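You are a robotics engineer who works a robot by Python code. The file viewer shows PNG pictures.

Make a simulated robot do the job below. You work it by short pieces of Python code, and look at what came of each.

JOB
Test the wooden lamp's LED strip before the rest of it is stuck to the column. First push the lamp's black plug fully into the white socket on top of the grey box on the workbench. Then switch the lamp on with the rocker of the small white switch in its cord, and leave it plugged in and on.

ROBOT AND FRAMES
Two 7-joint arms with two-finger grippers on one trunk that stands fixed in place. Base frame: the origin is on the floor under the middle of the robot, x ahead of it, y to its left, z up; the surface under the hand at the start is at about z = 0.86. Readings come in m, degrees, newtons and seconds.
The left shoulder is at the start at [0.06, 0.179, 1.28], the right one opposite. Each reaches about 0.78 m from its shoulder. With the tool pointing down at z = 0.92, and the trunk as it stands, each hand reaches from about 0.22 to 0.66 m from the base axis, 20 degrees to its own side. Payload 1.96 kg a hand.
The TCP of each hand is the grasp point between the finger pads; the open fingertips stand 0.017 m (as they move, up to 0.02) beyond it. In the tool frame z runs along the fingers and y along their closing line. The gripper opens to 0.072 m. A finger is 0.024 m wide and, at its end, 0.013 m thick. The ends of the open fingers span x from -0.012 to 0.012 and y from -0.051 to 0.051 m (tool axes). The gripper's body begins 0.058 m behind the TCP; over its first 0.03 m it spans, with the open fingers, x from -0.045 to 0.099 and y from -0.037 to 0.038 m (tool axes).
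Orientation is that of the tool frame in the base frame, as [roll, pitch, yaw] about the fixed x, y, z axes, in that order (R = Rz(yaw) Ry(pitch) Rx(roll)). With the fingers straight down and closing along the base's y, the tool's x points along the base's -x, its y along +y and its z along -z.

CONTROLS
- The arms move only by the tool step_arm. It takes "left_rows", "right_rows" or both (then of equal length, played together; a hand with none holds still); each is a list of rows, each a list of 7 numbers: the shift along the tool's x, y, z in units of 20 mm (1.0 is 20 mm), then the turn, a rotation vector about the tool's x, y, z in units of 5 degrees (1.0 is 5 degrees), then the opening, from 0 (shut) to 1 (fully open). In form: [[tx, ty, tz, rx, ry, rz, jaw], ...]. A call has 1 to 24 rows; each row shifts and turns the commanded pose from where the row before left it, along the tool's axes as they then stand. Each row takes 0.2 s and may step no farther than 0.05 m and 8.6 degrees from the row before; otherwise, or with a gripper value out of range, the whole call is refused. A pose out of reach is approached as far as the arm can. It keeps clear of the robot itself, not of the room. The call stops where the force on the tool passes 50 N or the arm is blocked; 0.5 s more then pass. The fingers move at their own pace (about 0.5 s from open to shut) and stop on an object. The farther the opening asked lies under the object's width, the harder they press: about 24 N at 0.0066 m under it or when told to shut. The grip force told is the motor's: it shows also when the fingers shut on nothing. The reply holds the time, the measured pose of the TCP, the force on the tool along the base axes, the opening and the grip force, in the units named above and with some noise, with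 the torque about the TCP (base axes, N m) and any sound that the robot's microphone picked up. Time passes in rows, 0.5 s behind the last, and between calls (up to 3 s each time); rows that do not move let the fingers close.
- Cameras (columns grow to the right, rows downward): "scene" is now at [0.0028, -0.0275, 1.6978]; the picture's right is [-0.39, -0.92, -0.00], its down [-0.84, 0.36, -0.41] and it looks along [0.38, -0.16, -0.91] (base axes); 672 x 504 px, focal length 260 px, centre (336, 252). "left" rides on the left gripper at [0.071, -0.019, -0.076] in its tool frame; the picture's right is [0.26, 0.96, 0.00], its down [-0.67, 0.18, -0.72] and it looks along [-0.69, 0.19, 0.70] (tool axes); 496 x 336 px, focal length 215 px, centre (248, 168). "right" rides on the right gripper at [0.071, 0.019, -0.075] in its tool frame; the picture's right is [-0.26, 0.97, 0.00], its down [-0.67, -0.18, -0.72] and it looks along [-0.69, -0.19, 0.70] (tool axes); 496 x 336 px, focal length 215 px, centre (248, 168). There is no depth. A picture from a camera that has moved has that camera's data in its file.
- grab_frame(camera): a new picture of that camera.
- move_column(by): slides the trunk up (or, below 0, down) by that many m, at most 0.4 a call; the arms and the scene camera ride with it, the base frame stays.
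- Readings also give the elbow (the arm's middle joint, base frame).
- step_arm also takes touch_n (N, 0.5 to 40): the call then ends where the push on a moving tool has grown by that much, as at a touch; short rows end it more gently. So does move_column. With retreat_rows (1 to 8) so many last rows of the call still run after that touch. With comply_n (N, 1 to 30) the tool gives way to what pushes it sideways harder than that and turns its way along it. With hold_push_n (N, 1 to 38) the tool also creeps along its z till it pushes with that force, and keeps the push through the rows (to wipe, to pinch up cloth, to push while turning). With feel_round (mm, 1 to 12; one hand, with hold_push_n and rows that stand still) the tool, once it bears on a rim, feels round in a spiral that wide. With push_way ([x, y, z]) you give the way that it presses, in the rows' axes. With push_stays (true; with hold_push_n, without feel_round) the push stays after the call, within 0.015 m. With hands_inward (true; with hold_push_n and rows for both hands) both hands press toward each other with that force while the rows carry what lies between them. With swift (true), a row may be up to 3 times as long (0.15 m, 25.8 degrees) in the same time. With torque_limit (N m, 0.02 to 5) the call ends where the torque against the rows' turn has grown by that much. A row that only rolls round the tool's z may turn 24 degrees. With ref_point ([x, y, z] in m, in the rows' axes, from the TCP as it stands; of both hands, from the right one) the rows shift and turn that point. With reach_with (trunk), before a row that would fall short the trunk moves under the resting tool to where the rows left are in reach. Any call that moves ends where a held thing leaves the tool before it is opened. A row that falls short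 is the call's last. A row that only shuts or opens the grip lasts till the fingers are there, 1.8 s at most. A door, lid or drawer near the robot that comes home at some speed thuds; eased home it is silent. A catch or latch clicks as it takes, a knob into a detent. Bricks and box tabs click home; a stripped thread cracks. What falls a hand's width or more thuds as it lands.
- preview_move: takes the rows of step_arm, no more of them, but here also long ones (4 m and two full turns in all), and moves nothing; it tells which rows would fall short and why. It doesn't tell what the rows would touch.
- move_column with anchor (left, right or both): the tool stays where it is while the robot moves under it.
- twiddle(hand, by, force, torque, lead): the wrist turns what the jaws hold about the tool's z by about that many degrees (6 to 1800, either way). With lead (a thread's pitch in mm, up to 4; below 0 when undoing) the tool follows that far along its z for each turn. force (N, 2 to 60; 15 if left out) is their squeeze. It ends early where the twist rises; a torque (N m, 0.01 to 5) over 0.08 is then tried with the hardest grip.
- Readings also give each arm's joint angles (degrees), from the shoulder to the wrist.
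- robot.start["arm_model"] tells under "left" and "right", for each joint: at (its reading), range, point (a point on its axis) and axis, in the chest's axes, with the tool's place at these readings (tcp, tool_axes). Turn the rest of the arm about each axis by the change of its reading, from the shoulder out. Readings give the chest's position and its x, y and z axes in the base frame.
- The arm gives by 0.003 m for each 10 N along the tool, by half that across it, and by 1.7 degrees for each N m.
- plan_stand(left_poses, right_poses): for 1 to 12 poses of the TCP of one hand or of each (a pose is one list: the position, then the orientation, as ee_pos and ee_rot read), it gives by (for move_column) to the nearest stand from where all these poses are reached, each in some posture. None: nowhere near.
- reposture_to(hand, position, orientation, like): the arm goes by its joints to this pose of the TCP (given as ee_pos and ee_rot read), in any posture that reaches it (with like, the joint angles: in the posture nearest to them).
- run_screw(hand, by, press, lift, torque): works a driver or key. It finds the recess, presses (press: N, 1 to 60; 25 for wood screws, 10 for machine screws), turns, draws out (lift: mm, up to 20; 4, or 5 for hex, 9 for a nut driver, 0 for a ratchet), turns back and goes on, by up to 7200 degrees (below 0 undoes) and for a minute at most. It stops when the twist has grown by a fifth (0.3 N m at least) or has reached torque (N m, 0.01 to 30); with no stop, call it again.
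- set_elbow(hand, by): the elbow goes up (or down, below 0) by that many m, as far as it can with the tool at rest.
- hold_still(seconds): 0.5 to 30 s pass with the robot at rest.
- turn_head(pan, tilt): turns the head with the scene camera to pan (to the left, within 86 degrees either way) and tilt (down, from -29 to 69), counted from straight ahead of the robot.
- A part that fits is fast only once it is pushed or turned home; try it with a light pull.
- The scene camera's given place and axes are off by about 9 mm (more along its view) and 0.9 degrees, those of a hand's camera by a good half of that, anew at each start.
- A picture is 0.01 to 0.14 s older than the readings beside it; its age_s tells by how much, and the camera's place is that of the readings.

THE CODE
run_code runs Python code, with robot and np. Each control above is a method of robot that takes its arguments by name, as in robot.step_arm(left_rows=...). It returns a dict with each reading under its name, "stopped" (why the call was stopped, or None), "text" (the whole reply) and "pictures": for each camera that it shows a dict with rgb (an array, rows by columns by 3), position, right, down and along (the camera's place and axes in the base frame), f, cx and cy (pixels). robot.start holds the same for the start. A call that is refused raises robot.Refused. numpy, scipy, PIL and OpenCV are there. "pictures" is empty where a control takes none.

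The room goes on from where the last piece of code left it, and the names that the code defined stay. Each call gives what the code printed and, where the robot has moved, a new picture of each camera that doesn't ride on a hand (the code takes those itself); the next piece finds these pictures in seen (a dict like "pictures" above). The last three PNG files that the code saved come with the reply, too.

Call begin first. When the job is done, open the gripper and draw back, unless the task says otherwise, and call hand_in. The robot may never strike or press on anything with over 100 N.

Request:
begin()

```text
The code runs in /workdir/runs/start0.
time_s: 0.0
left_ee_pos: [0.4028, -0.0269, 1.1292]
left_ee_rot: [180.0, -0.1, -180.0]
left_wrist_force: [0.1, 0.4, 0.2]
left_torque: [0.0, 0.03, -0.01]
left_opening: 0.0718
left_grasp_force: 0.1
left_joint angles: [-30.3, 25.2, 0.8, 108.5, -0.5, 46.3, 31.3]
left_elbow: [0.187, 0.1057, 1.5079]
right_ee_pos: [0.3796, -0.4159, 1.1756]
right_ee_rot: [180.0, -0.2, 180.0]
right_wrist_force: [0.4, -0.9, -0.3]
right_torque: [0.0, 0.0, -0.01]
right_opening: 0.0721
right_grasp_force: 0.1
right_joint angles: [36.2, 19.7, -0.5, 106.7, 0.2, 53.5, -36.8]
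right_elbow: [0.1578, -0.2495, 1.5211]
trunk travel left (down, up): [-0.825, 0.165]
chest position: [0.0026, -0.0016, 1.2792]
chest axes: [[1.0, 0.0002, -0.0015], [-0.0002, 1.0, 0.0012], [0.0015, -0.0012, 1.0]]
head pan, tilt: [-22.9, 65.5]
at 0 s; pictures: scene
```

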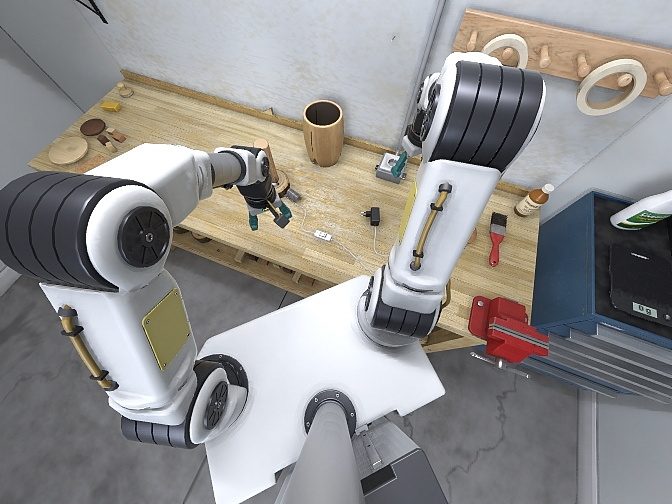

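```python
from PIL import Image
import json
def save(p,name,scale=2,crop=None):
    im=Image.fromarray(p['rgb'])
    if crop: im=im.crop(crop)
    im=im.resize((int(im.width*scale),int(im.height*scale)),Image.LANCZOS)
    im.save(name)
print(robot.start.keys())
print(robot.start['arm_model'])
P={}
for c in ['scene','left','right']:
    r=robot.grab_frame(camera=c)
    P[c]=r['pictures'][c]
    print({k:v for k,v in P[c].items() if k!='rgb'})
save(P['scene'],'s.png',4,(220,90,470,290))
save(P['left'],'l.png');save(P['right'],'r.png')
print(r.keys())
```

```text
dict_keys(['stopped', 'text', 'time_s', 'left_ee_pos', 'left_ee_rot', 'left_wrist_force', 'left_torque', 'left_opening', 'left_grasp_force', 'left_joint angles', 'left_elbow', 'right_ee_pos', 'right_ee_rot', 'right_wrist_force', 'right_torque', 'right_opening', 'right_grasp_force', 'right_joint angles', 'right_elbow', 'trunk travel left (down, up)', 'chest position', 'chest axes', 'head pan, tilt', 'pictures', 'arm_model'])
{'left': {'at': [-30.26, 25.22, 0.81, 108.5, -0.48, 46.25, 31.34], 'range': [[-129.0, 129.0], [-18.0, 155.0], [-147.0, 147.0], [2.0, 147.0], [-164.0, 164.0], [-115.0, 55.0], [-172.0, 172.0]], 'point': [[0.0582, 0.18, -0.0997], [0.058, 0.1801, 0.0003], [0.0877, 0.1628, 0.0736], [0.1838, 0.1062, 0.23], [0.2663, 0.0564, 0.186], [0.3979, -0.0238, 0.0391], [0.3981, -0.0239, -0.0309]], 'axis': [[-0.0015, 0.0012, 1.0], [0.5039, 0.8638, -0.0003], [-0.3667, 0.2136, -0.9055], [0.5149, 0.8573, -0.0063], [-0.6185, 0.3765, 0.6897], [0.5198, 0.8543, -0.0002], [-0.002, 0.0015, 1.0]], 'slides': [False, False, False, False, False, False, False], 'tcp': [0.3983, -0.024, -0.1489], 'tool_axes': [[-1.0, -0.0004, -0.002], [-0.0004, 1.0, -0.0015], [0.002, -0.0015, -1.0]]}, 'right': {'at': [36.19, 19.69, -0.54, 106.73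, 0.16, 53.54, -36.82], 'range': [[-129.0, 129.0], [-18.0, 155.0], [-147.0, 147.0], [2.0, 147.0], [-164.0, 164.0], [-115.0, 55.0], [-172.0, 172.0]], 'point': [[0.0582, -0.1771, -0.0993], [0.058, -0.177, 0.0007], [0.0799, -0.193, 0.077], [0.1571, -0.2499, 0.2434], [0.2382, -0.3105, 0.212], [0.3755, -0.4133, 0.0859], [0.3756, -0.4135, 0.0159]], 'axis': [[0.0015, -0.0012, -1.0], [0.5905, 0.807, -0.0001], [0.2705, -0.1978, 0.9422], [0.5977, 0.8017, -0.0032], [0.6449, -0.4832, -0.5921], [0.599, 0.8007, -0.0009], [0.0016, -0.0024, -1.0]], 'slides': [False, False, False, False, False, False, False], 'tcp': [0.3758, -0.4138, -0.1021], 'tool_axes': [[-1.0, -0.0003, -0.0016], [-0.0003, 1.0, -0.0024], [0.0016, -0.0024, -1.0]]}}
{'position': array([ 0.0028, -0.0275,  1.6978]), 'right': array([-3.896e-01, -9.210e-01, -5.000e-04]), 'down': array([-0.8389,  0.3552, -0.4124]), 'along': array([ 0.38  , -0.1603, -0.911 ]), 'f': 259.9, 'cx': 336.0, 'cy': 252.0, 'age_s': 0.034}
{'position': array([ 0.3317, -0.0446,  1.2043]), 'right': array([-0.2612,  0.9653,  0.0021]), 'down': array([0.6747, 0.181 , 0.7155]), 'along': array([ 0.6903,  0.1883, -0.6985]), 'f': 215.3, 'cx': 248.0, 'cy': 168.0, 'age_s': 0.037}
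{'position': array([ 0.3082, -0.3963,  1.2494]), 'right': array([ 2.611e-01,  9.653e-01, -7.000e-04]), 'down': array([ 0.6752, -0.1821,  0.7148]), 'along': array([ 0.6899, -0.187 , -0.6994]), 'f': 215.3, 'cx': 248.0, 'cy': 168.0, 'age_s': 0.028}
dict_keys(['stopped', 'text', 'taken', 'pictures'])
at 0 s; pictures: s.png, l.png, r.png
```

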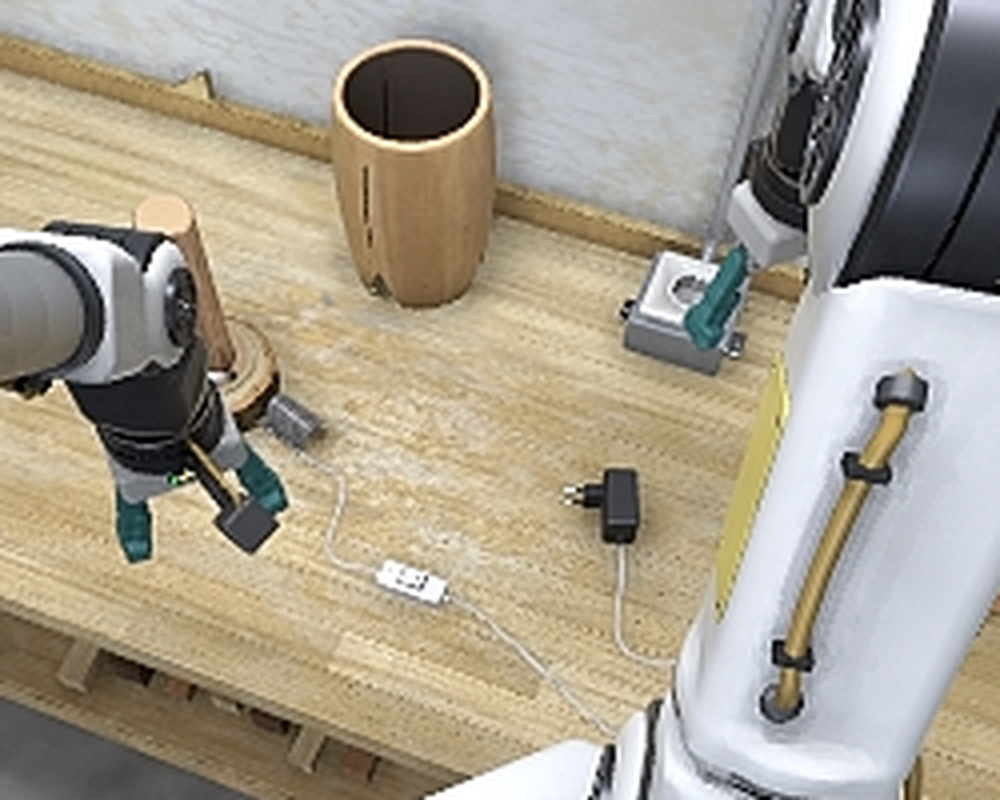

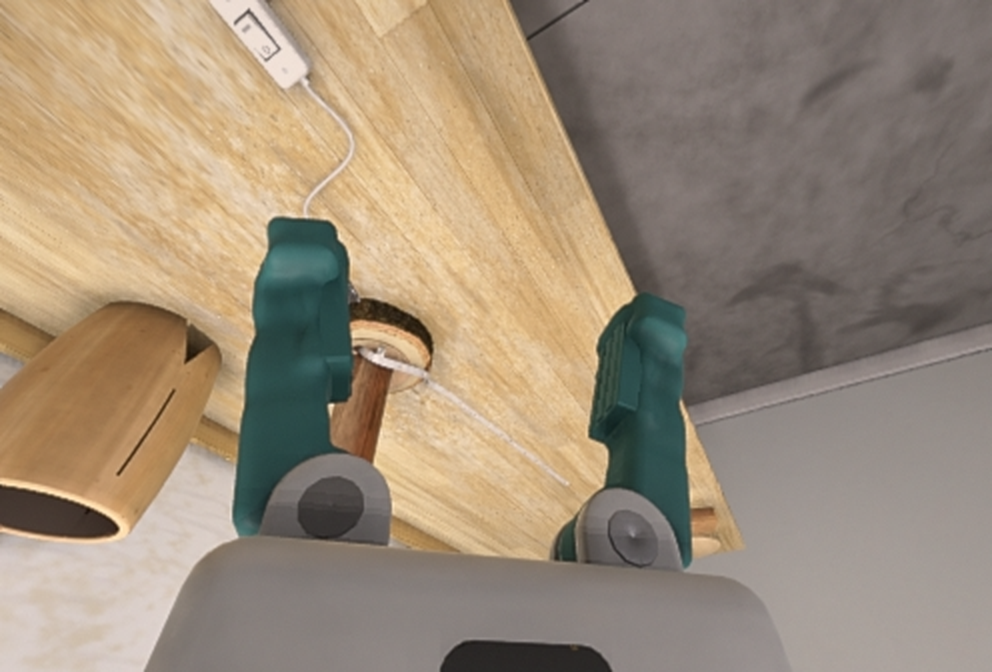

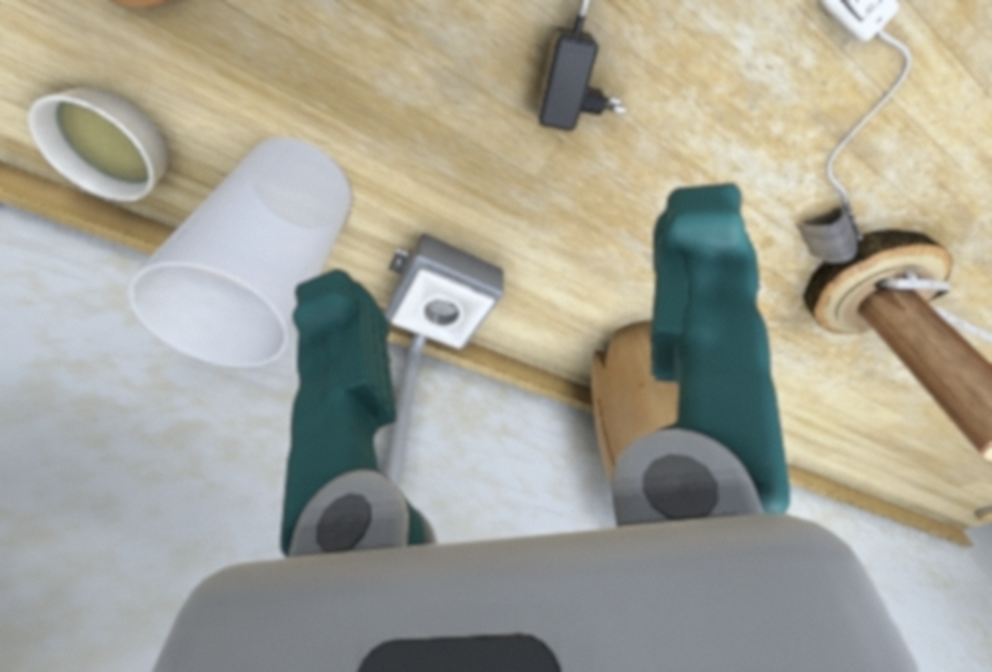

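```python
from scipy.spatial.transform import Rotation as Rot
np.set_printoptions(precision=4,suppress=True)
def ray(p,u,v):
    d=p['along']+p['right']*(u-p['cx'])/p['f']+p['down']*(v-p['cy'])/p['f']
    return np.array(p['position']),d/np.linalg.norm(d)
def onz(p,u,v,z):
    o,d=ray(p,u,v); return o+d*(z-o[2])/d[2]
def proj(p,X):
    d=np.array(X)-p['position']; z=d@p['along']
    return np.array([p['cx']+p['f']*(d@p['right'])/z,p['cy']+p['f']*(d@p['down'])/z])
def tri(obs):
    A=np.zeros((3,3));b=np.zeros(3)
    for p,u,v in obs:
        o,d=ray(p,u,v);M=np.eye(3)-np.outer(d,d);A+=M;b+=M@o
    X=np.linalg.solve(A,b)
    return X,[proj(p,X)-[u,v] for p,u,v in obs]
S,L,R_=P['scene'],P['left'],P['right']
print('socket',tri([(S,220+690/4,90+290/4),(R_,441/2,311/2)]))
print('pin',tri([(S,220+565/4,90+493/4),(R_,622/2,107/2)]))
print('switch end',tri([(S,220+378/4,90+571/4),(R_,878/2,32/2),(L,303/2,80/2)]))
print('plug cord',tri([(S,220+621/4,90+545/4),(R_,580/2,22/2)]))
for n,(u,v) in dict(cup=(300/2,180/2),bowl=(100/2,140/2),shade=(630/2,370/2),base=(880/2,280/2)).items(): print(n,onz(R_,u,v,0.86))
print('edge',onz(L,515/2,0,0.86),onz(L,690/2,420/2,0.86))
print('wall',onz(R_,0,160/2,0.86),onz(R_,590/2,385/2,0.86))
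```

```text
socket (array([ 0.6465, -0.5603,  0.8468]), [array([0.0155, 0.5431]), array([-0.0034,  0.8652])])
pin (array([ 0.4583, -0.3259,  0.8619]), [array([0.6274, 0.8135]), array([0.9782, 2.2334])])
switch end (array([ 0.4506, -0.1411,  0.8684]), [array([ 2.3914, -1.1196]), array([1.7265, 0.7825]), array([ 6.3943, -0.0676])])
plug cord (array([ 0.3907, -0.3518,  0.857 ]), [array([0.5998, 0.4896]), array([1.1471, 1.7568])])
cup [ 0.4409 -0.6241  0.86  ]
bowl [ 0.3624 -0.7734  0.86  ]
shade [ 0.8074 -0.3364  0.86  ]
base [ 0.7182 -0.0538  0.86  ]
edge [ 0.3734 -0.02    0.86  ] [0.7663 0.3617 0.86  ]
wall [ 0.3527 -0.8776  0.86  ] [ 0.8271 -0.3944  0.86  ]
at 0 s; pictures: none, as the robot has not moved
```

```python
ST=dict(robot.start)
def upd(r):
    for k,v in r.items():
        if k not in('pictures',): ST[k]=v
    return r
def pose(h):
    return np.array(ST[h+'_ee_pos'],float),Rot.from_euler('xyz',ST[h+'_ee_rot'],degrees=True).as_matrix()
JAW={'left':1.0,'right':1.0}
def rows_to(p0,R0,p1,R1,jaw,step=0.025,astep=6,n=None):
    rv=Rot.from_matrix(R0.T@R1).as_rotvec()
    if n is None:
        n=int(max(1,np.ceil(np.linalg.norm(p1-p0)/step),np.ceil(np.degrees(np.linalg.norm(rv))/astep)))
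    rows=[];Rc=R0.copy()
    for i in range(n):
        t=Rc.T@((p1-p0)/n)
        rows.append([*(t/0.02),*(np.degrees(rv/n)/5),jaw])
        Rc=Rc@Rot.from_rotvec(rv/n).as_matrix()
    return [[float(x) for x in r] for r in rows]
def brief(h):
    print(h,'pos',ST[h+'_ee_pos'],'rot',ST[h+'_ee_rot'],'F',ST[h+'_wrist_force'],'T',ST[h+'_torque'],'open',ST[h+'_opening'],'grip',ST[h+'_grasp_force'],'J',ST[h+'_joint angles'],'stopped',ST['stopped'])
def goto(h,p1=None,R1=None,jaw=None,step=0.025,astep=6,quiet=False,**kw):
    p0,R0=pose(h)
    p1=p0 if p1 is None else np.array(p1,float)
    R1=R0 if R1 is None else R1
    if jaw is not None: JAW[h]=jaw
    rows=rows_to(p0,R0,p1,R1,JAW[h],step,astep)
    for i in range(0,len(rows),24):
        r=upd(robot.step_arm(**{h+'_rows':rows[i:i+24]},**kw))
        if r['stopped']: break
    if not quiet: brief(h)
    return r
def Rdown(yaw=0):
    return Rot.from_euler('z',yaw,degrees=True).as_matrix()@np.diag([-1.,1,-1])
def grab(c):
    return robot.grab_frame(camera=c)['pictures'][c]
def eul(R): return [float(x) for x in Rot.from_matrix(R).as_euler('xyz',degrees=True)]
r=goto('right',[0.33,-0.36,1.05],Rdown(0))
print(r['text'])
A1=grab('right');save(A1,'r.png')
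```

```text
right pos [0.329, -0.3602, 1.0486] rot [180.0, 0.0, -180.0] F [0.3, -1.5, 0.5] T [0.0, -0.05, 0.01] open 0.0721 grip 0.1 J [34.0, 27.1, -0.1, 126.8, 0.2, 25.9, -34.3] stopped None
time_s: 2.4
left_ee_pos: [0.4029, -0.0271, 1.1296]
left_ee_rot: [180.0, -0.1, -180.0]
left_wrist_force: [0.3, 0.1, -0.1]
left_torque: [-0.01, -0.03, -0.04]
left_opening: 0.0718
left_grasp_force: 0.1
left_joint angles: [-30.3, 25.3, 0.8, 108.4, -0.5, 46.4, 31.4]
left_elbow: [0.187, 0.1057, 1.5079]
right_ee_pos: [0.329, -0.3602, 1.0486]
right_ee_rot: [180.0, 0.0, -180.0]
right_wrist_force: [0.3, -1.5, 0.5]
right_torque: [0.0, -0.05, 0.01]
right_opening: 0.0721
right_grasp_force: 0.1
right_joint angles: [34.0, 27.1, -0.1, 126.8, 0.2, 25.9, -34.3]
right_elbow: [0.1891, -0.264, 1.5076]
right joints allow a turn about the tool's z of: [260.0, -190.0]
trunk travel left (down, up): [-0.825, 0.165]
chest position: [0.0025, -0.0015, 1.2792]
chest axes: [[1.0, 0.0, -0.0015], [0.0, 1.0, 0.0011], [0.0015, -0.0011, 1.0]]
head pan, tilt: [-22.9, 65.5]
at 2 s; pictures: scene, r.png
```

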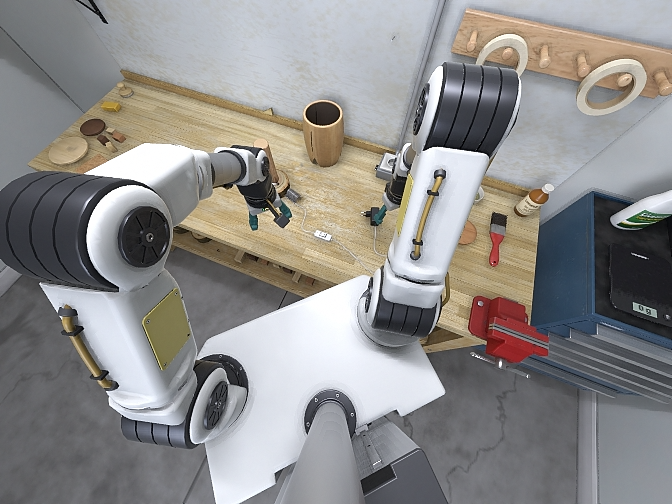

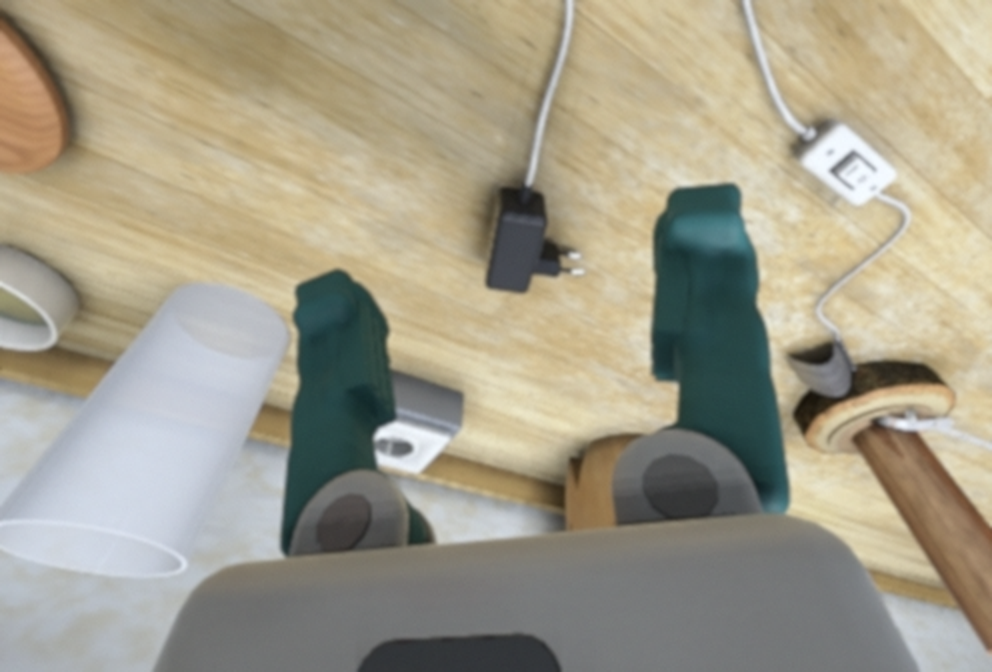

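```python
print('socket',tri([(A1,394/2,446/2),(R_,441/2,311/2)]))
print('socket3',tri([(A1,394/2,446/2),(R_,441/2,311/2),(S,220+690/4,90+290/4)]))
print('plate corner',tri([(A1,419/2,472/2),(R_,460/2,348/2)]))
print('plate corner2',tri([(A1,453/2,434/2),(R_,494/2,299/2)]))
print('box corner',tri([(A1,462/2,394/2),(R_,502/2,270/2)]))
print('pin top',tri([(A1,584/2,271/2),(R_,625/2,111/2)]))
print('pin low',tri([(A1,580/2,256/2),(R_,621/2,102/2)]))
print('plug c1',tri([(A1,487/2,287/2),(R_,540/2,123/2)]))
print('plug c2',tri([(A1,526/2,292/2),(R_,573/2,129/2)]))
print('cord',tri([(A1,528/2,188/2),(R_,581/2,18/2)]))
print('sw',tri([(A1,880/2,194/2),(R_,880/2,33/2)]))
print('cup top',tri([(A1,88/2,547/2),(R_,210/2,312/2)]))
print('cup bot',tri([(A1,232/2,322/2),(R_,298/2,185/2)]))
save(A1,'r.png',6,(220,70,320,170))
```

```text
socket (array([ 0.5904, -0.5329,  0.9111]), [array([-0.2173, -0.0631]), array([0.2078, 0.0514])])
socket3 (array([ 0.6067, -0.5371,  0.898 ]), [array([ 2.3997, -1.5893]), array([1.5242, 1.6916]), array([2.0898, 0.0728])])
plate corner (array([ 0.6548, -0.5339,  0.9066]), [array([-0.0254, -0.0064]), array([ 0.0362, -0.0099])])
plate corner2 (array([ 0.5947, -0.4753,  0.9044]), [array([-0.4394, -0.1275]), array([0.4086, 0.1067])])
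box corner (array([ 0.59  , -0.4661,  0.8628]), [array([0.0936, 0.0315]), array([-0.0736, -0.0405])])
pin top (array([ 0.4488, -0.3296,  0.8859]), [array([0.1143, 0.0261]), array([-0.0987, -0.0111])])
pin low (array([ 0.4466, -0.3299,  0.8714]), [array([0.261 , 0.0612]), array([-0.2289, -0.0355])])
plug c1 (array([ 0.4366, -0.3956,  0.8963]), [array([-0.1364, -0.0414]), array([0.1266, 0.0401])])
plug c2 (array([ 0.448 , -0.3712,  0.896 ]), [array([-0.2745, -0.0752]), array([0.247 , 0.0641])])
cord (array([ 0.381 , -0.3547,  0.8826]), [array([-0.3308, -0.1027]), array([0.2866, 0.1049])])
sw (array([ 0.449 , -0.1429,  0.8707]), [array([-0.8483,  0.1321]), array([ 0.7098, -0.2294])])
cup top (array([ 0.4434, -0.6264,  1.0413]), [array([-0.4773, -0.0573]), array([0.3781, 0.1192])])
cup bot (array([ 0.4477, -0.6308,  0.8549]), [array([-0.9638, -0.3405]), array([0.8235, 0.4208])])
at 2 s; pictures: r.png
```

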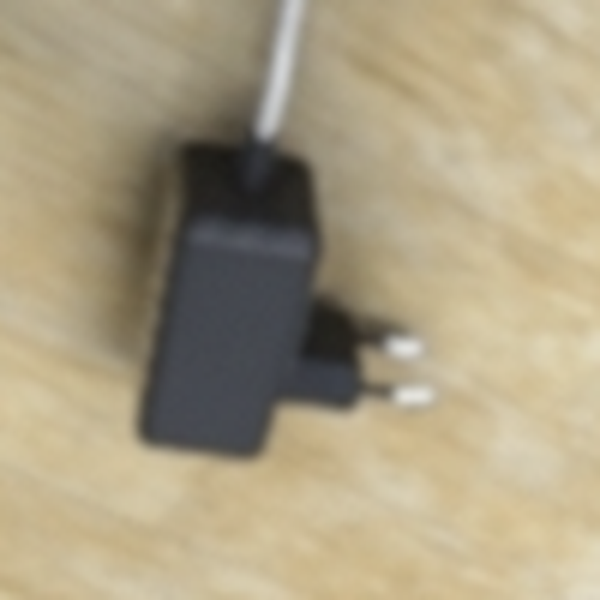

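```python
r=goto('right',[0.42,-0.40,1.09],Rdown(-20))
r=goto('right',[0.51,-0.47,1.06],Rdown(-25))
A2=grab('right');save(A2,'r.png')
u,v=proj(A2,[0.59,-0.533,0.91]);print(u,v)
save(A2,'r2.png',8,(int(u)-60,int(v)-50,int(u)+60,int(v)+50))
```

```text
right pos [0.42, -0.3999, 1.0942] rot [179.8, 0.3, 160.0] F [0.2, 0.2, 0.0] T [-0.01, 0.01, 0.01] open 0.0721 grip 0.1 J [27.7, 33.7, -4.8, 102.7, 4.2, 43.4, -14.7] stopped None
right pos [0.4975, -0.4599, 1.0642] rot [-179.6, 0.0, 155.8] F [0.5, -0.3, 0.4] T [0.0, 0.01, 0.01] open 0.0721 grip 0.0 J [32.3, 55.2, -0.6, 70.0, 0.1, 54.7, -8.4] stopped None
250.43715462079922 146.49411085316575
at 5 s; pictures: scene, r.png, r2.png
```

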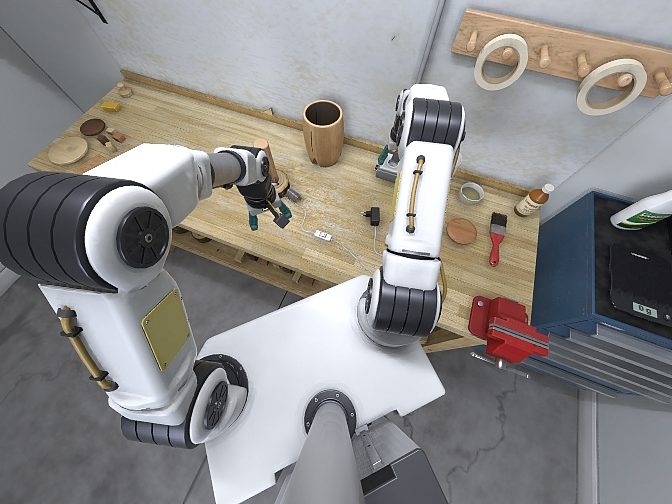

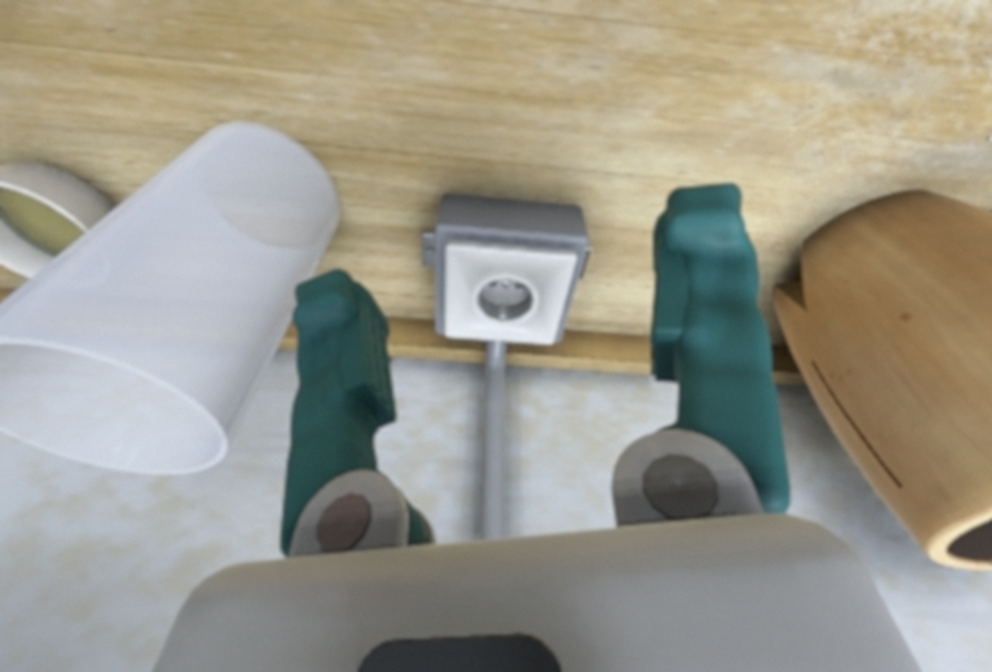

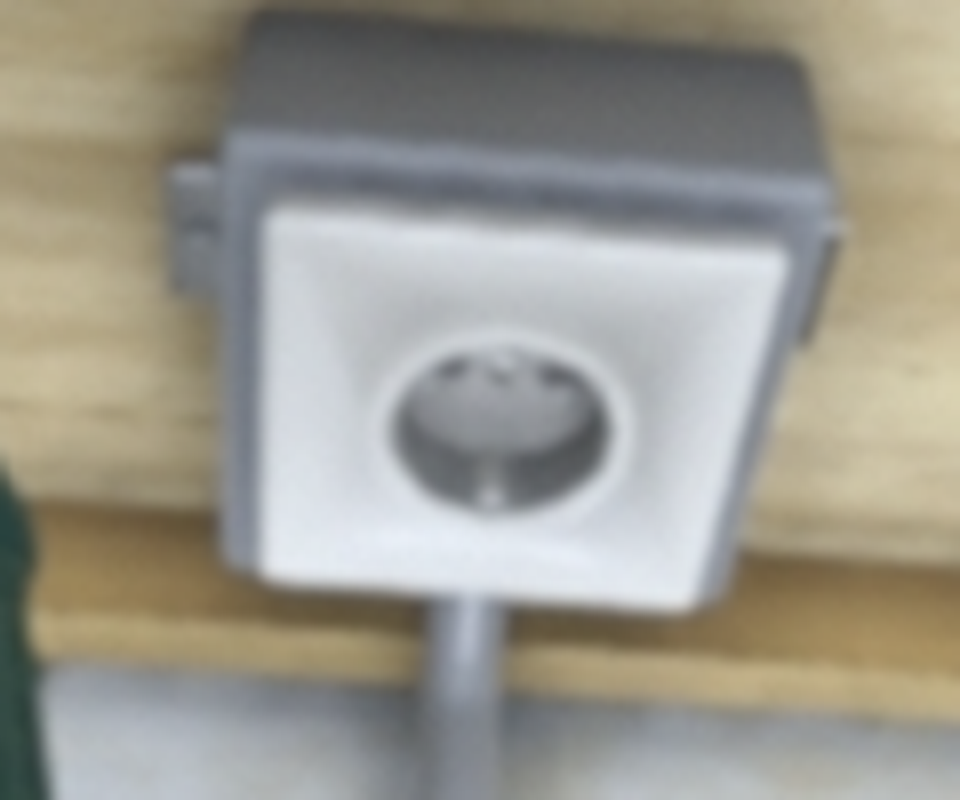

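```python
print(r['text'])
VR=[];VL=[]
def view(h,lst):
    p=grab(h);p['tool']=pose(h);lst.append(p);return p
def Rt(yaw=0,tilt=0,roll=0,spin=0):
    # fingers lean forward (azimuth yaw) by tilt, lean to the left by roll, then spin about own axis
    return Rot.from_euler('z',yaw,degrees=True).as_matrix()@Rot.from_euler('x',roll,degrees=True).as_matrix()@Rot.from_euler('y',-tilt,degrees=True).as_matrix()@np.diag([-1.,1,-1])@Rot.from_euler('z',spin,degrees=True).as_matrix()
print(Rt(0,30)[:,2],Rt(0,0,30)[:,2])
view('right',VR)
for p,Rr in [([0.50,-0.44,1.0],Rt(-30,5)),([0.46,-0.42,1.02],Rt(-70,0)),([0.42,-0.36,1.04],Rt(-40,-10)),([0.38,-0.36,1.0],Rt(0,-10))]:
    r=goto('right',p,Rr); view('right',VR)
def sheet(lst,name,cols=2):
    ims=[p['rgb'] for p in lst]
    while len(ims)%cols: ims.append(np.zeros_like(ims[0]))
    Image.fromarray(np.vstack([np.hstack(ims[i:i+cols]) for i in range(0,len(ims),cols)])).save(name)
sheet(VR[1:],'r.png')
```

```text
time_s: 5.3
left_ee_pos: [0.402, -0.0264, 1.1287]
left_ee_rot: [180.0, -0.1, -180.0]
left_wrist_force: [0.6, 0.0, 0.1]
left_torque: [0.0, 0.01, -0.01]
left_opening: 0.0718
left_grasp_force: 0.0
left_joint angles: [-30.3, 25.0, 0.8, 108.6, -0.5, 46.4, 31.4]
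left_elbow: [0.184, 0.1058, 1.5107]
right_ee_pos: [0.4975, -0.4599, 1.0642]
right_ee_rot: [-179.6, 0.0, 155.8]
right_wrist_force: [0.5, -0.3, 0.4]
right_torque: [0.0, 0.01, 0.01]
right_opening: 0.0721
right_grasp_force: 0.0
right_joint angles: [32.3, 55.2, -0.6, 70.0, 0.1, 54.7, -8.4]
right_elbow: [0.2635, -0.3097, 1.4061]
right hand out of reach, approached as far as the arm can: row 5 (row 5: joint 6 at its end (1 is at the shoulder); short by 0.017 m and 1.0 degrees)
right joints allow a turn about the tool's z of: [180.0, -170.0]
trunk travel left (down, up): [-0.825, 0.165]
chest position: [0.0028, -0.0017, 1.2789]
chest axes: [[1.0, 0.0, -0.0017], [0.0, 1.0, 0.0012], [0.0017, -0.0012, 1.0]]
head pan, tilt: [-22.9, 65.5]
[ 0.5    0.    -0.866] [ 0.     0.5   -0.866]
right pos [0.5009, -0.4413, 1.0015] rot [179.9, 4.8, 149.6] F [0.5, -0.3, -0.2] T [0.0, 0.02, -0.04] open 0.0721 grip 0.0 J [29.8, 59.2, -1.4, 76.3, 2.1, 39.4, -1.7] stopped None
right pos [0.4595, -0.4191, 1.0176] rot [179.9, 0.1, 110.3] F [-1.3, -0.1, -0.4] T [0.02, -0.02, 0.06] open 0.0721 grip 0.0 J [23.4, 51.9, -10.3, 87.9, 12.3, 41.1, 30.8] stopped None
right pos [0.4202, -0.3598, 1.0404] rot [179.6, -10.2, 140.2] F [0.5, 0.8, -0.2] T [0.0, 0.02, -0.01] open 0.0721 grip 0.1 J [25.7, 43.7, -2.7, 98.1, 5.8, 48.0, 7.8] stopped None
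right pos [0.3786, -0.361, 0.9978] rot [-180.0, -10.0, -180.0] F [0.4, 0.2, 0.2] T [-0.01, -0.05, 0.0] open 0.0721 grip 0.0 J [27.9, 45.5, 0.8, 106.5, -8.7, 37.2, -20.0] stopped None
at 12 s; pictures: scene, r.png
```

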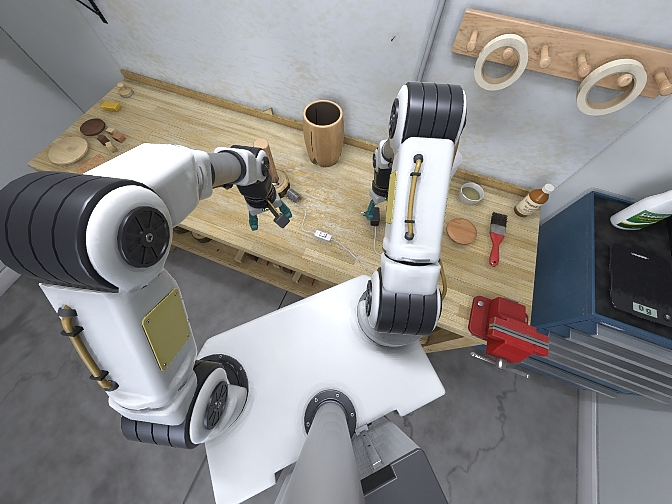

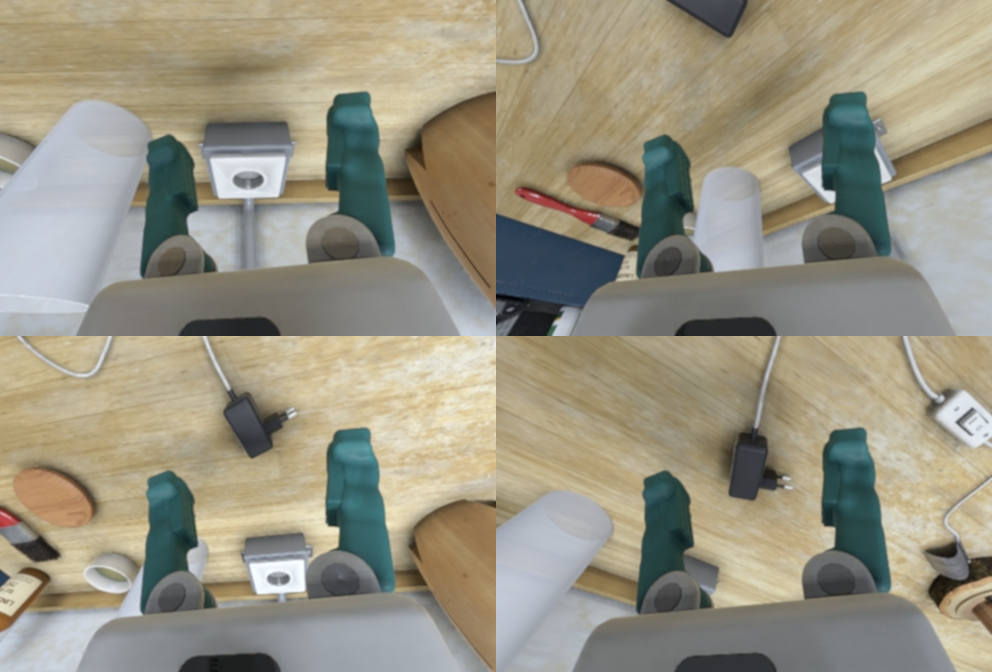

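```python
for p,Rr in [([0.39,-0.38,0.99],Rt(45,-5)),([0.42,-0.39,0.96],Rt(80,0)),([0.38,-0.33,1.0],Rt(-30,-15)),([0.27,-0.33,1.05],Rt(-20,-25))]:
    r=goto('right',p,Rr); view('right',VR)
sheet(VR[5:],'r.png')
save(VR[-1],'r2.png')
```

```text
right pos [0.3915, -0.3796, 0.9921] rot [-179.7, -5.2, -134.9] F [-1.0, 0.2, 0.6] T [-0.01, -0.02, 0.03] open 0.0721 grip 0.0 J [36.4, 45.9, 8.6, 107.9, -23.2, 29.7, -54.9] stopped None
right pos [0.4192, -0.3906, 0.9609] rot [179.9, 0.2, -100.0] F [0.2, 0.2, -0.1] T [0.02, -0.02, 0.03] open 0.0721 grip 0.0 J [46.7, 56.2, 19.2, 98.4, -31.9, 31.0, -87.6] stopped None
right pos [0.3811, -0.3296, 0.9977] rot [-179.7, -14.8, 150.0] F [0.5, 0.1, 0.1] T [0.01, 0.01, 0.02] open 0.0721 grip 0.0 J [25.2, 46.5, -0.5, 105.0, 1.8, 43.1, 3.0] stopped None
right pos [0.2694, -0.3266, 1.0493] rot [179.9, -24.8, 159.5] F [1.1, -0.3, 0.6] T [0.01, 0.01, 0.03] open 0.0721 grip 0.1 J [29.3, 31.5, -2.8, 123.9, -4.4, 49.0, -8.0] stopped None
at 22 s; pictures: scene, r.png, r2.png
```

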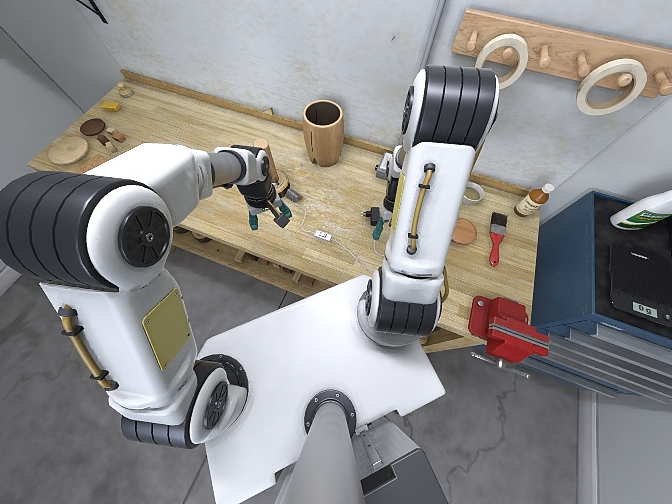

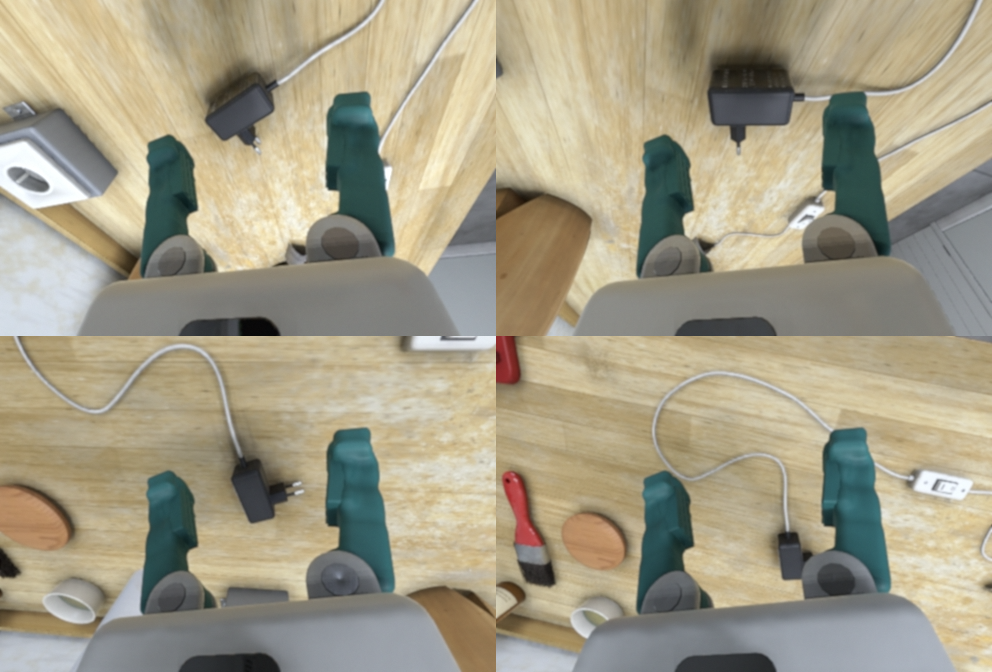

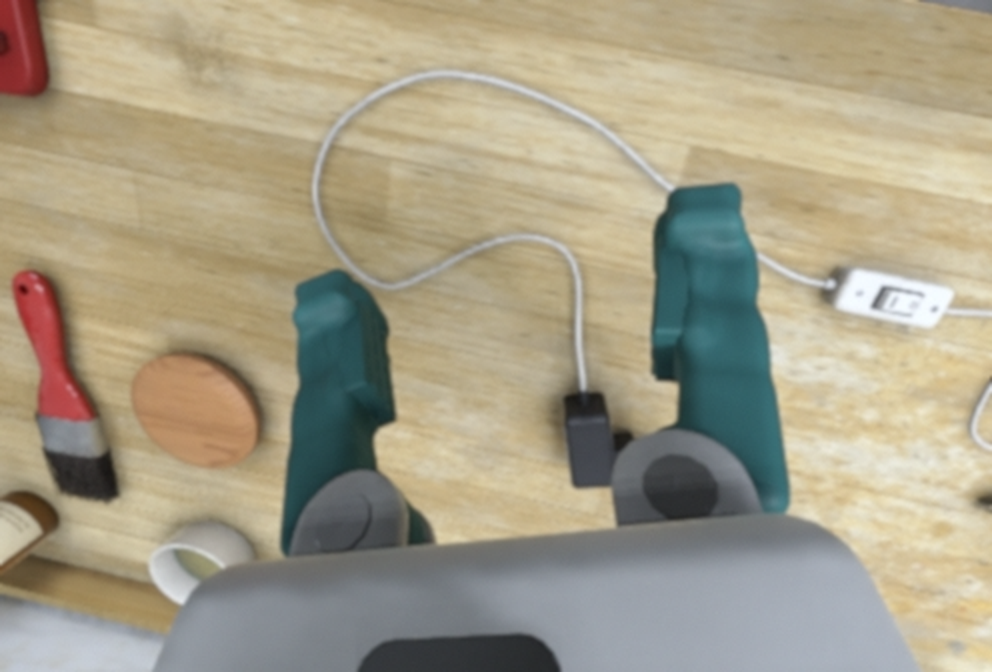

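```python
import cv2
from scipy.optimize import least_squares
def corr(p,e):
    C=np.array([p['right'],p['down'],p['along']]).T
    U,_,Vt=np.linalg.svd(C);C=U@Vt
    C2=C@Rot.from_rotvec(e[3:6]).as_matrix()
    q=dict(p);q['position']=np.array(p['position'])+C@e[:3];q['right'],q['down'],q['along']=C2.T
    if len(e)>6: q['f']=p['f']*(1+e[6])
    return q
def projN(p,X):
    d=X-p['position'];z=d@p['along']
    return np.stack([p['cx']+p['f']*(d@p['right'])/z,p['cy']+p['f']*(d@p['down'])/z],-1),z
def onzN(p,uv,z):
    d=p['along']+np.outer((uv[:,0]-p['cx'])/p['f'],p['right'])+np.outer((uv[:,1]-p['cy'])/p['f'],p['down'])
    return p['position']+d*((z-p['position'][2])/d[:,2])[:,None]
def ortho(p,z,x0,x1,y0,y1,res,img=None):
    # picture with +x up, +y left
    xs=np.arange(x1,x0,-res);ys=np.arange(y1,y0,-res)
    X=np.stack([*np.meshgrid(xs,ys,indexing='ij'),np.full((len(xs),len(ys)),z)],-1)
    uv,zz=projN(p,X);uv[zz<=0]=-100
    return cv2.remap(p['rgb'] if img is None else img,(uv[...,0]-.5).astype('f4'),(uv[...,1]-.5).astype('f4'),cv2.INTER_CUBIC),X,zz
def woodmask(p):
    hsv=cv2.cvtColor(p['rgb'],cv2.COLOR_RGB2HSV)
    m=((hsv[...,0]>=12)&(hsv[...,0]<=32)&(hsv[...,1]>25)&(hsv[...,2]>110)).astype('u1')
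    m=cv2.morphologyEx(m,cv2.MORPH_CLOSE,np.ones((3,3),'u1'))
    m[255:,80:440]=0
    return cv2.erode(m,np.ones((5,5),'u1'),borderValue=0)
def matches(V,e,z,box=(0.15,0.70,-0.65,0.0),res=0.001,W=20,S=8):
    O=[]
    for p in V:
        q=corr(p,e)
        im,X,zz=ortho(q,z,*box,res);m,_,_=ortho(q,z,*box,res,woodmask(p)*255)
        g=cv2.cvtColor(im,cv2.COLOR_RGB2GRAY).astype('f4')
        g=cv2.GaussianBlur(g,(0,0),1.0)-cv2.GaussianBlur(g,(0,0),5)
        dist=np.linalg.norm(X-q['position'],axis=-1);cs=(q['position'][2]-z)/dist
        ok=(m>128)&(cs>0.55)&(dist<0.4)&((X[...,0]-X[...,1])<1.15)&((X[...,0]-X[...,1])>0.42)
        ok=cv2.erode(ok.astype('u1'),np.ones((2*W+9,2*W+9),'u1'),borderValue=0)>0
        O.append((g,ok,q))
    M=[]
    for i in range(len(V)):
        for j in range(i+1,len(V)):
            both=O[i][1]&O[j][1]
            for a in range(W+S,both.shape[0]-W-S,16):
                for b in range(W+S,both.shape[1]-W-S,16):
                    if not both[a,b]: continue
                    c=cv2.matchTemplate(O[j][0][a-W-S:a+W+S+1,b-W-S:b+W+S+1],O[i][0][a-W:a+W+1,b-W:b+W+1],cv2.TM_CCOEFF_NORMED)
                    k=np.unravel_index(c.argmax(),c.shape)
                    if c.max()<0.65 or min(k)==0 or max(k)==2*S: continue
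                    n=c[k[0]-1:k[0]+2,k[1]-1:k[1]+2]
                    g=np.array([n[2,1]-n[0,1],n[1,2]-n[1,0]])/2
                    H=np.array([[n[2,1]+n[0,1]-2*n[1,1],(n[2,2]+n[0,0]-n[0,2]-n[2,0])/4],[0,n[1,2]+n[1,0]-2*n[1,1]]]);H[1,0]=H[0,1]
                    w,vv=np.linalg.eigh(-H)
                    if w[0]<0.008: continue
                    d=np.array(k)-S-np.linalg.solve(H,g)
                    Xi=X[a,b];Xj=Xi-np.array([d[0],d[1],0])*res
                    Wt=(vv*np.sqrt(w/0.1)).T
                    M.append((i,j,proj(O[i][2],Xi),proj(O[j][2],Xj),Wt))
    return M
def calib(V,e,z,iters=3,**kw):
    for it in range(iters):
        M=matches(V,e,z,**kw)
        I=np.array([m[0] for m in M]);J=np.array([m[1] for m in M]);UI=np.array([m[2] for m in M]);UJ=np.array([m[3] for m in M]);WW=np.array([m[4] for m in M])
        def f(x):
            XI=np.zeros((len(M),3));XJ=XI.copy()
            for k,p in enumerate(V):
                q=corr(corr(p,x[:6]),x[7+6*k:13+6*k])
                XI[I==k]=onzN(q,UI[I==k],x[6]);XJ[J==k]=onzN(q,UJ[J==k],x[6])
            d=np.einsum('nij,nj->ni',WW,(XI-XJ)[:,:2])/0.0007
            pv=x[7:].reshape(-1,6)/np.array([.0003]*3+[.0012]*3)
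            return np.r_[d.ravel(),x[:3]/0.004,x[3:6]/0.008,pv.ravel()]
        s=least_squares(f,np.r_[e,z,np.zeros(6*len(V))],loss='soft_l1',x_scale=0.001)
        e,z=s.x[:6],s.x[6]
        cov=np.linalg.inv(s.jac.T@s.jac)
        print(len(M),'e mm',e[:3]*1000,'deg',np.degrees(e[3:]),'z',z,'med',np.median(np.abs(s.fun[:2*len(M)])),'sd',np.sqrt(np.diag(cov))[:7]*1000)
    print(np.abs(s.x[7:].reshape(-1,6)).max(0)*1000)
    return e,z
VRall=VR+[A1,R_]
eR,zT=calib(VRall,np.zeros(6),0.86)
```

```text
951 e mm [-1.619   1.9619  1.6513] deg [-0.4011 -0.2608  0.0067] z 0.8590070265679534 med 0.10039232685946864 sd [0.3766 1.0144 1.0186 1.0704 1.4813 1.5891 1.7095]
1130 e mm [-1.7483  2.0695  1.7286] deg [-0.4078 -0.267  -0.0029] z 0.859160176244419 med 0.08926516941659762 sd [0.348  1.0313 1.0349 0.9622 1.4473 1.5437 1.7346]
1127 e mm [-1.7208  2.0537  1.7287] deg [-0.405  -0.2702  0.0001] z 0.8591378931354261 med 0.08699475107926022 sd [0.3478 1.0352 1.0444 0.9633 1.4479 1.5461 1.7409]
[1.2659 1.0378 1.6448 1.8226 2.4017 2.0837]
at 22 s; pictures: none, as the robot has not moved
```

```python
from PIL import ImageDraw
def crop(p,X,half=50,scale=5,lines=None,pts=None,gamma=1.0):
    u,v=proj(p,X);u0,v0=int(u)-half,int(v)-half
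    a=(255*(p['rgb']/255.)**gamma).astype('u1')
    im=Image.fromarray(a).crop((u0,v0,u0+2*half,v0+2*half)).resize((2*half*scale,)*2,Image.BICUBIC)
    d=ImageDraw.Draw(im)
    T=lambda Y:tuple((proj(p,Y)-[u0,v0])*scale)
    for l in (lines or []): d.line([T(y) for y in l],fill=(255,0,0),width=1)
    for y in (pts or []):
        a,b=T(y);d.ellipse([a-2,b-2,a+2,b+2],outline=(0,255,0))
    d.text((3,3),f'{u0},{v0} x{scale}',fill=(255,0,255))
    return im
def tile(ims,name,cols=2):
    w,h=ims[0].size;rows=-(-len(ims)//cols)
    o=Image.new('RGB',(w*cols,h*rows))
    for i,m in enumerate(ims): o.paste(m,((i%cols)*w,(i//cols)*h))
    o.save(name)
def boxl(lo,hi):
    L=[]
    for ax in range(3):
        o=[k for k in range(3) if k!=ax]
        for s in (lo,hi):
            for t in (lo,hi):
                p=np.zeros(3);p[o[0]]=s[o[0]];p[o[1]]=t[o[1]];q=p.copy();p[ax]=lo[ax];q[ax]=hi[ax];L.append([p,q])
    return L
CR=[corr(p,eR) for p in VR]
tile([crop(CR[i],[0.425,-0.36,0.88],60,5,gamma=0.7) for i in (4,5,6,7)],'r.png')
```

```text
at 22 s; pictures: r.png
```

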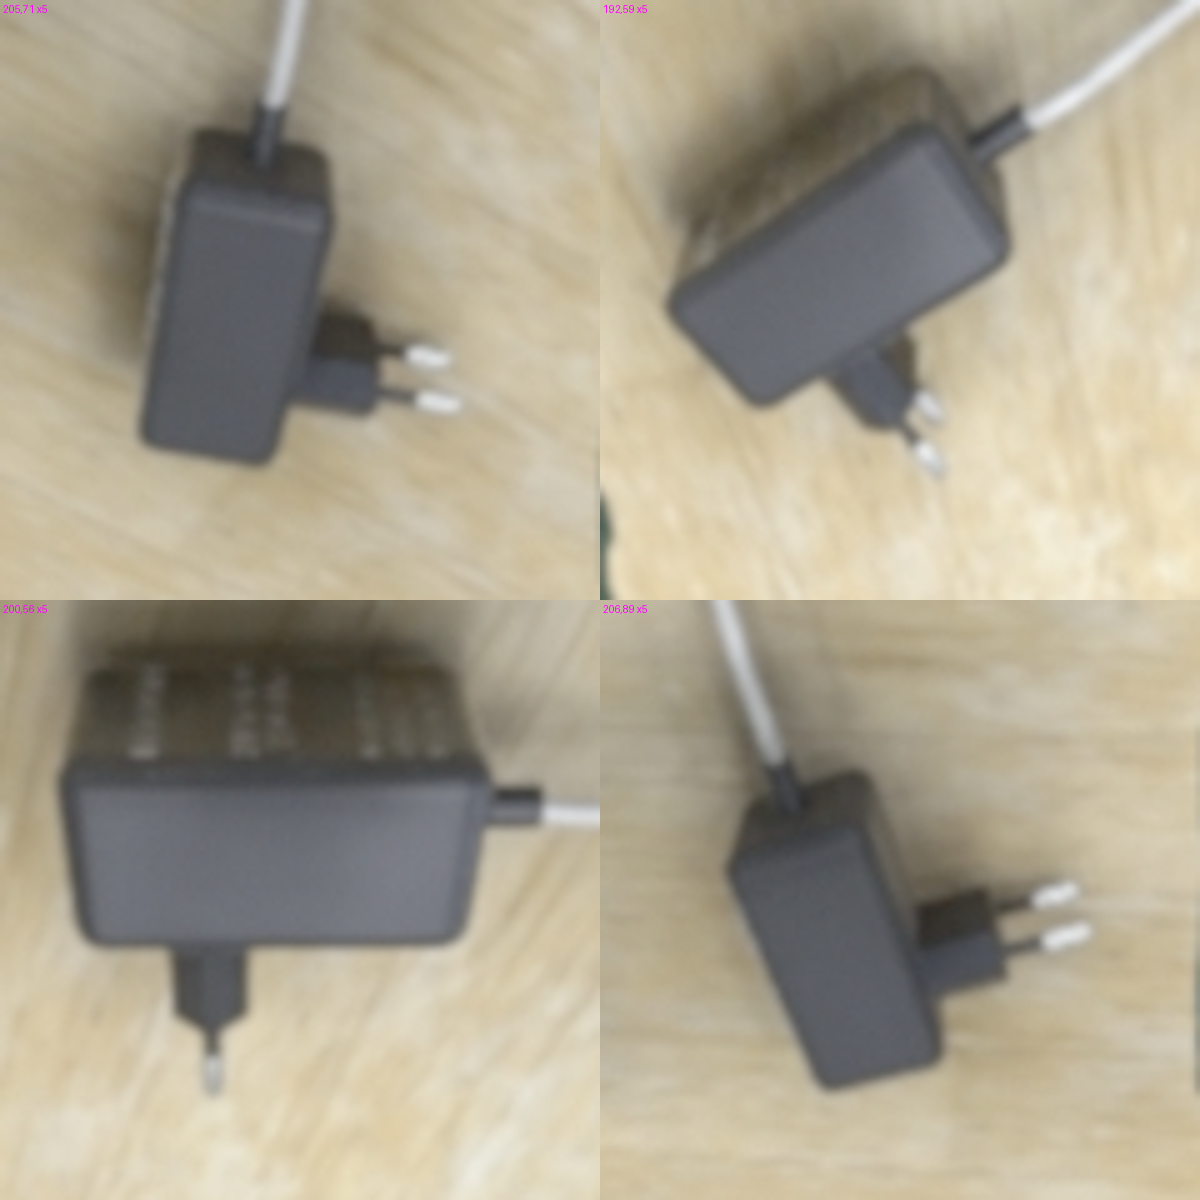

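```python
org={4:(205,71,0,0),5:(192,59,600,0),6:(200,56,0,600),7:(206,89,600,600)}
def T(d,cams=None,org_=None,s=5):
    cams=cams or CR;o=org_ or org
    X,res=tri([(cams[i],o[i][0]+(u-o[i][2])/s,o[i][1]+(v-o[i][3])/s) for i,(u,v) in d.items()])
    return X,np.abs(res).max()
pt,_=a=T({4:(463,405),5:(942,475),6:(212,1096),7:(1091,931)});print('top tip',a)
pb,_=a=T({4:(452,360),5:(942,421),7:(1078,888)});print('low tip',a)
print('relief end',T({4:(271,106),5:(1027,122),6:(542,809),7:(778,763)}))
print('c back pinend',T({4:(138,447),5:(663,302),6:(58,765),7:(820,1094)}))
print('c front pinend',T({4:(272,467),5:(760,412),6:(84,947),7:(947,1060)}))
print('c front cord',T({4:(333,208),5:(1016,258),6:(462,945),7:(862,825)}))
print('c back cord',T({4:(180,185),5:(925,118),6:(492,768),7:(725,862)}))
```

```text
top tip (array([ 0.4545, -0.3325,  0.886 ]), np.float64(1.2306897327564172))
low tip (array([ 0.4546, -0.3324,  0.8651]), np.float64(1.1470244663414633))
relief end (array([ 0.385 , -0.3577,  0.8772]), np.float64(0.6912030407366956))
c back pinend (array([ 0.4442, -0.4016,  0.8914]), np.float64(1.18507031023033))
c front pinend (array([ 0.4566, -0.3745,  0.8912]), np.float64(1.0795631863592234))
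c front cord (array([ 0.4022, -0.3496,  0.8922]), np.float64(1.218674899022517))
c back cord (array([ 0.39  , -0.376 ,  0.8914]), np.float64(1.7024828179054765))
at 22 s; pictures: none, as the robot has not moved
```

```python
r=goto('right',[0.35,-0.43,1.05],Rt(-20,0))
view('left',VL)
for p,Rr in [([0.38,-0.10,1.03],Rt(-40,0)),([0.41,-0.15,0.97],Rt(-60,-5)),([0.40,-0.17,0.97],Rt(-100,0)),([0.36,-0.14,0.97],Rt(-15,0))]:
    r=goto('left',p,Rr); view('left',VL)
sheet(VL[1:],'l.png')
```

```text
right pos [0.351, -0.4334, 1.0525] rot [179.9, -0.3, 160.5] F [0.0, -0.5, 1.6] T [0.04, -0.03, -0.03] open 0.0721 grip 0.0 J [40.9, 34.5, -0.4, 111.8, 0.4, 33.7, -22.1] stopped None
left pos [0.3783, -0.1007, 1.0308] rot [-180.0, 0.1, 140.1] F [-0.1, -0.1, 1.0] T [0.0, 0.01, -0.04] open 0.0718 grip 0.1 J [-33.8, 43.3, 9.0, 101.5, -10.3, 35.8, 8.8] stopped None
left pos [0.4105, -0.1502, 0.9702] rot [-179.8, -5.3, 120.1] F [0.2, -0.3, 0.3] T [-0.01, 0.0, 0.0] open 0.0718 grip 0.1 J [-36.0, 64.6, 11.8, 74.0, -16.4, 48.0, -6.8] stopped None
left pos [0.3992, -0.1685, 0.969] rot [179.7, 0.2, 80.0] F [-0.1, 0.2, 0.1] T [0.01, -0.02, -0.02] open 0.0718 grip 0.1 J [-32.2, 63.9, 19.6, 78.1, -26.6, 42.0, -38.6] stopped None
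left pos [0.36, -0.1419, 0.9721] rot [179.9, -0.2, 164.9] F [0.7, -0.1, 0.0] T [-0.01, 0.01, -0.02] open 0.0718 grip 0.0 J [-45.5, 54.8, 1.5, 93.0, -2.3, 32.3, 33.2] stopped None
at 33 s; pictures: scene, l.png
```

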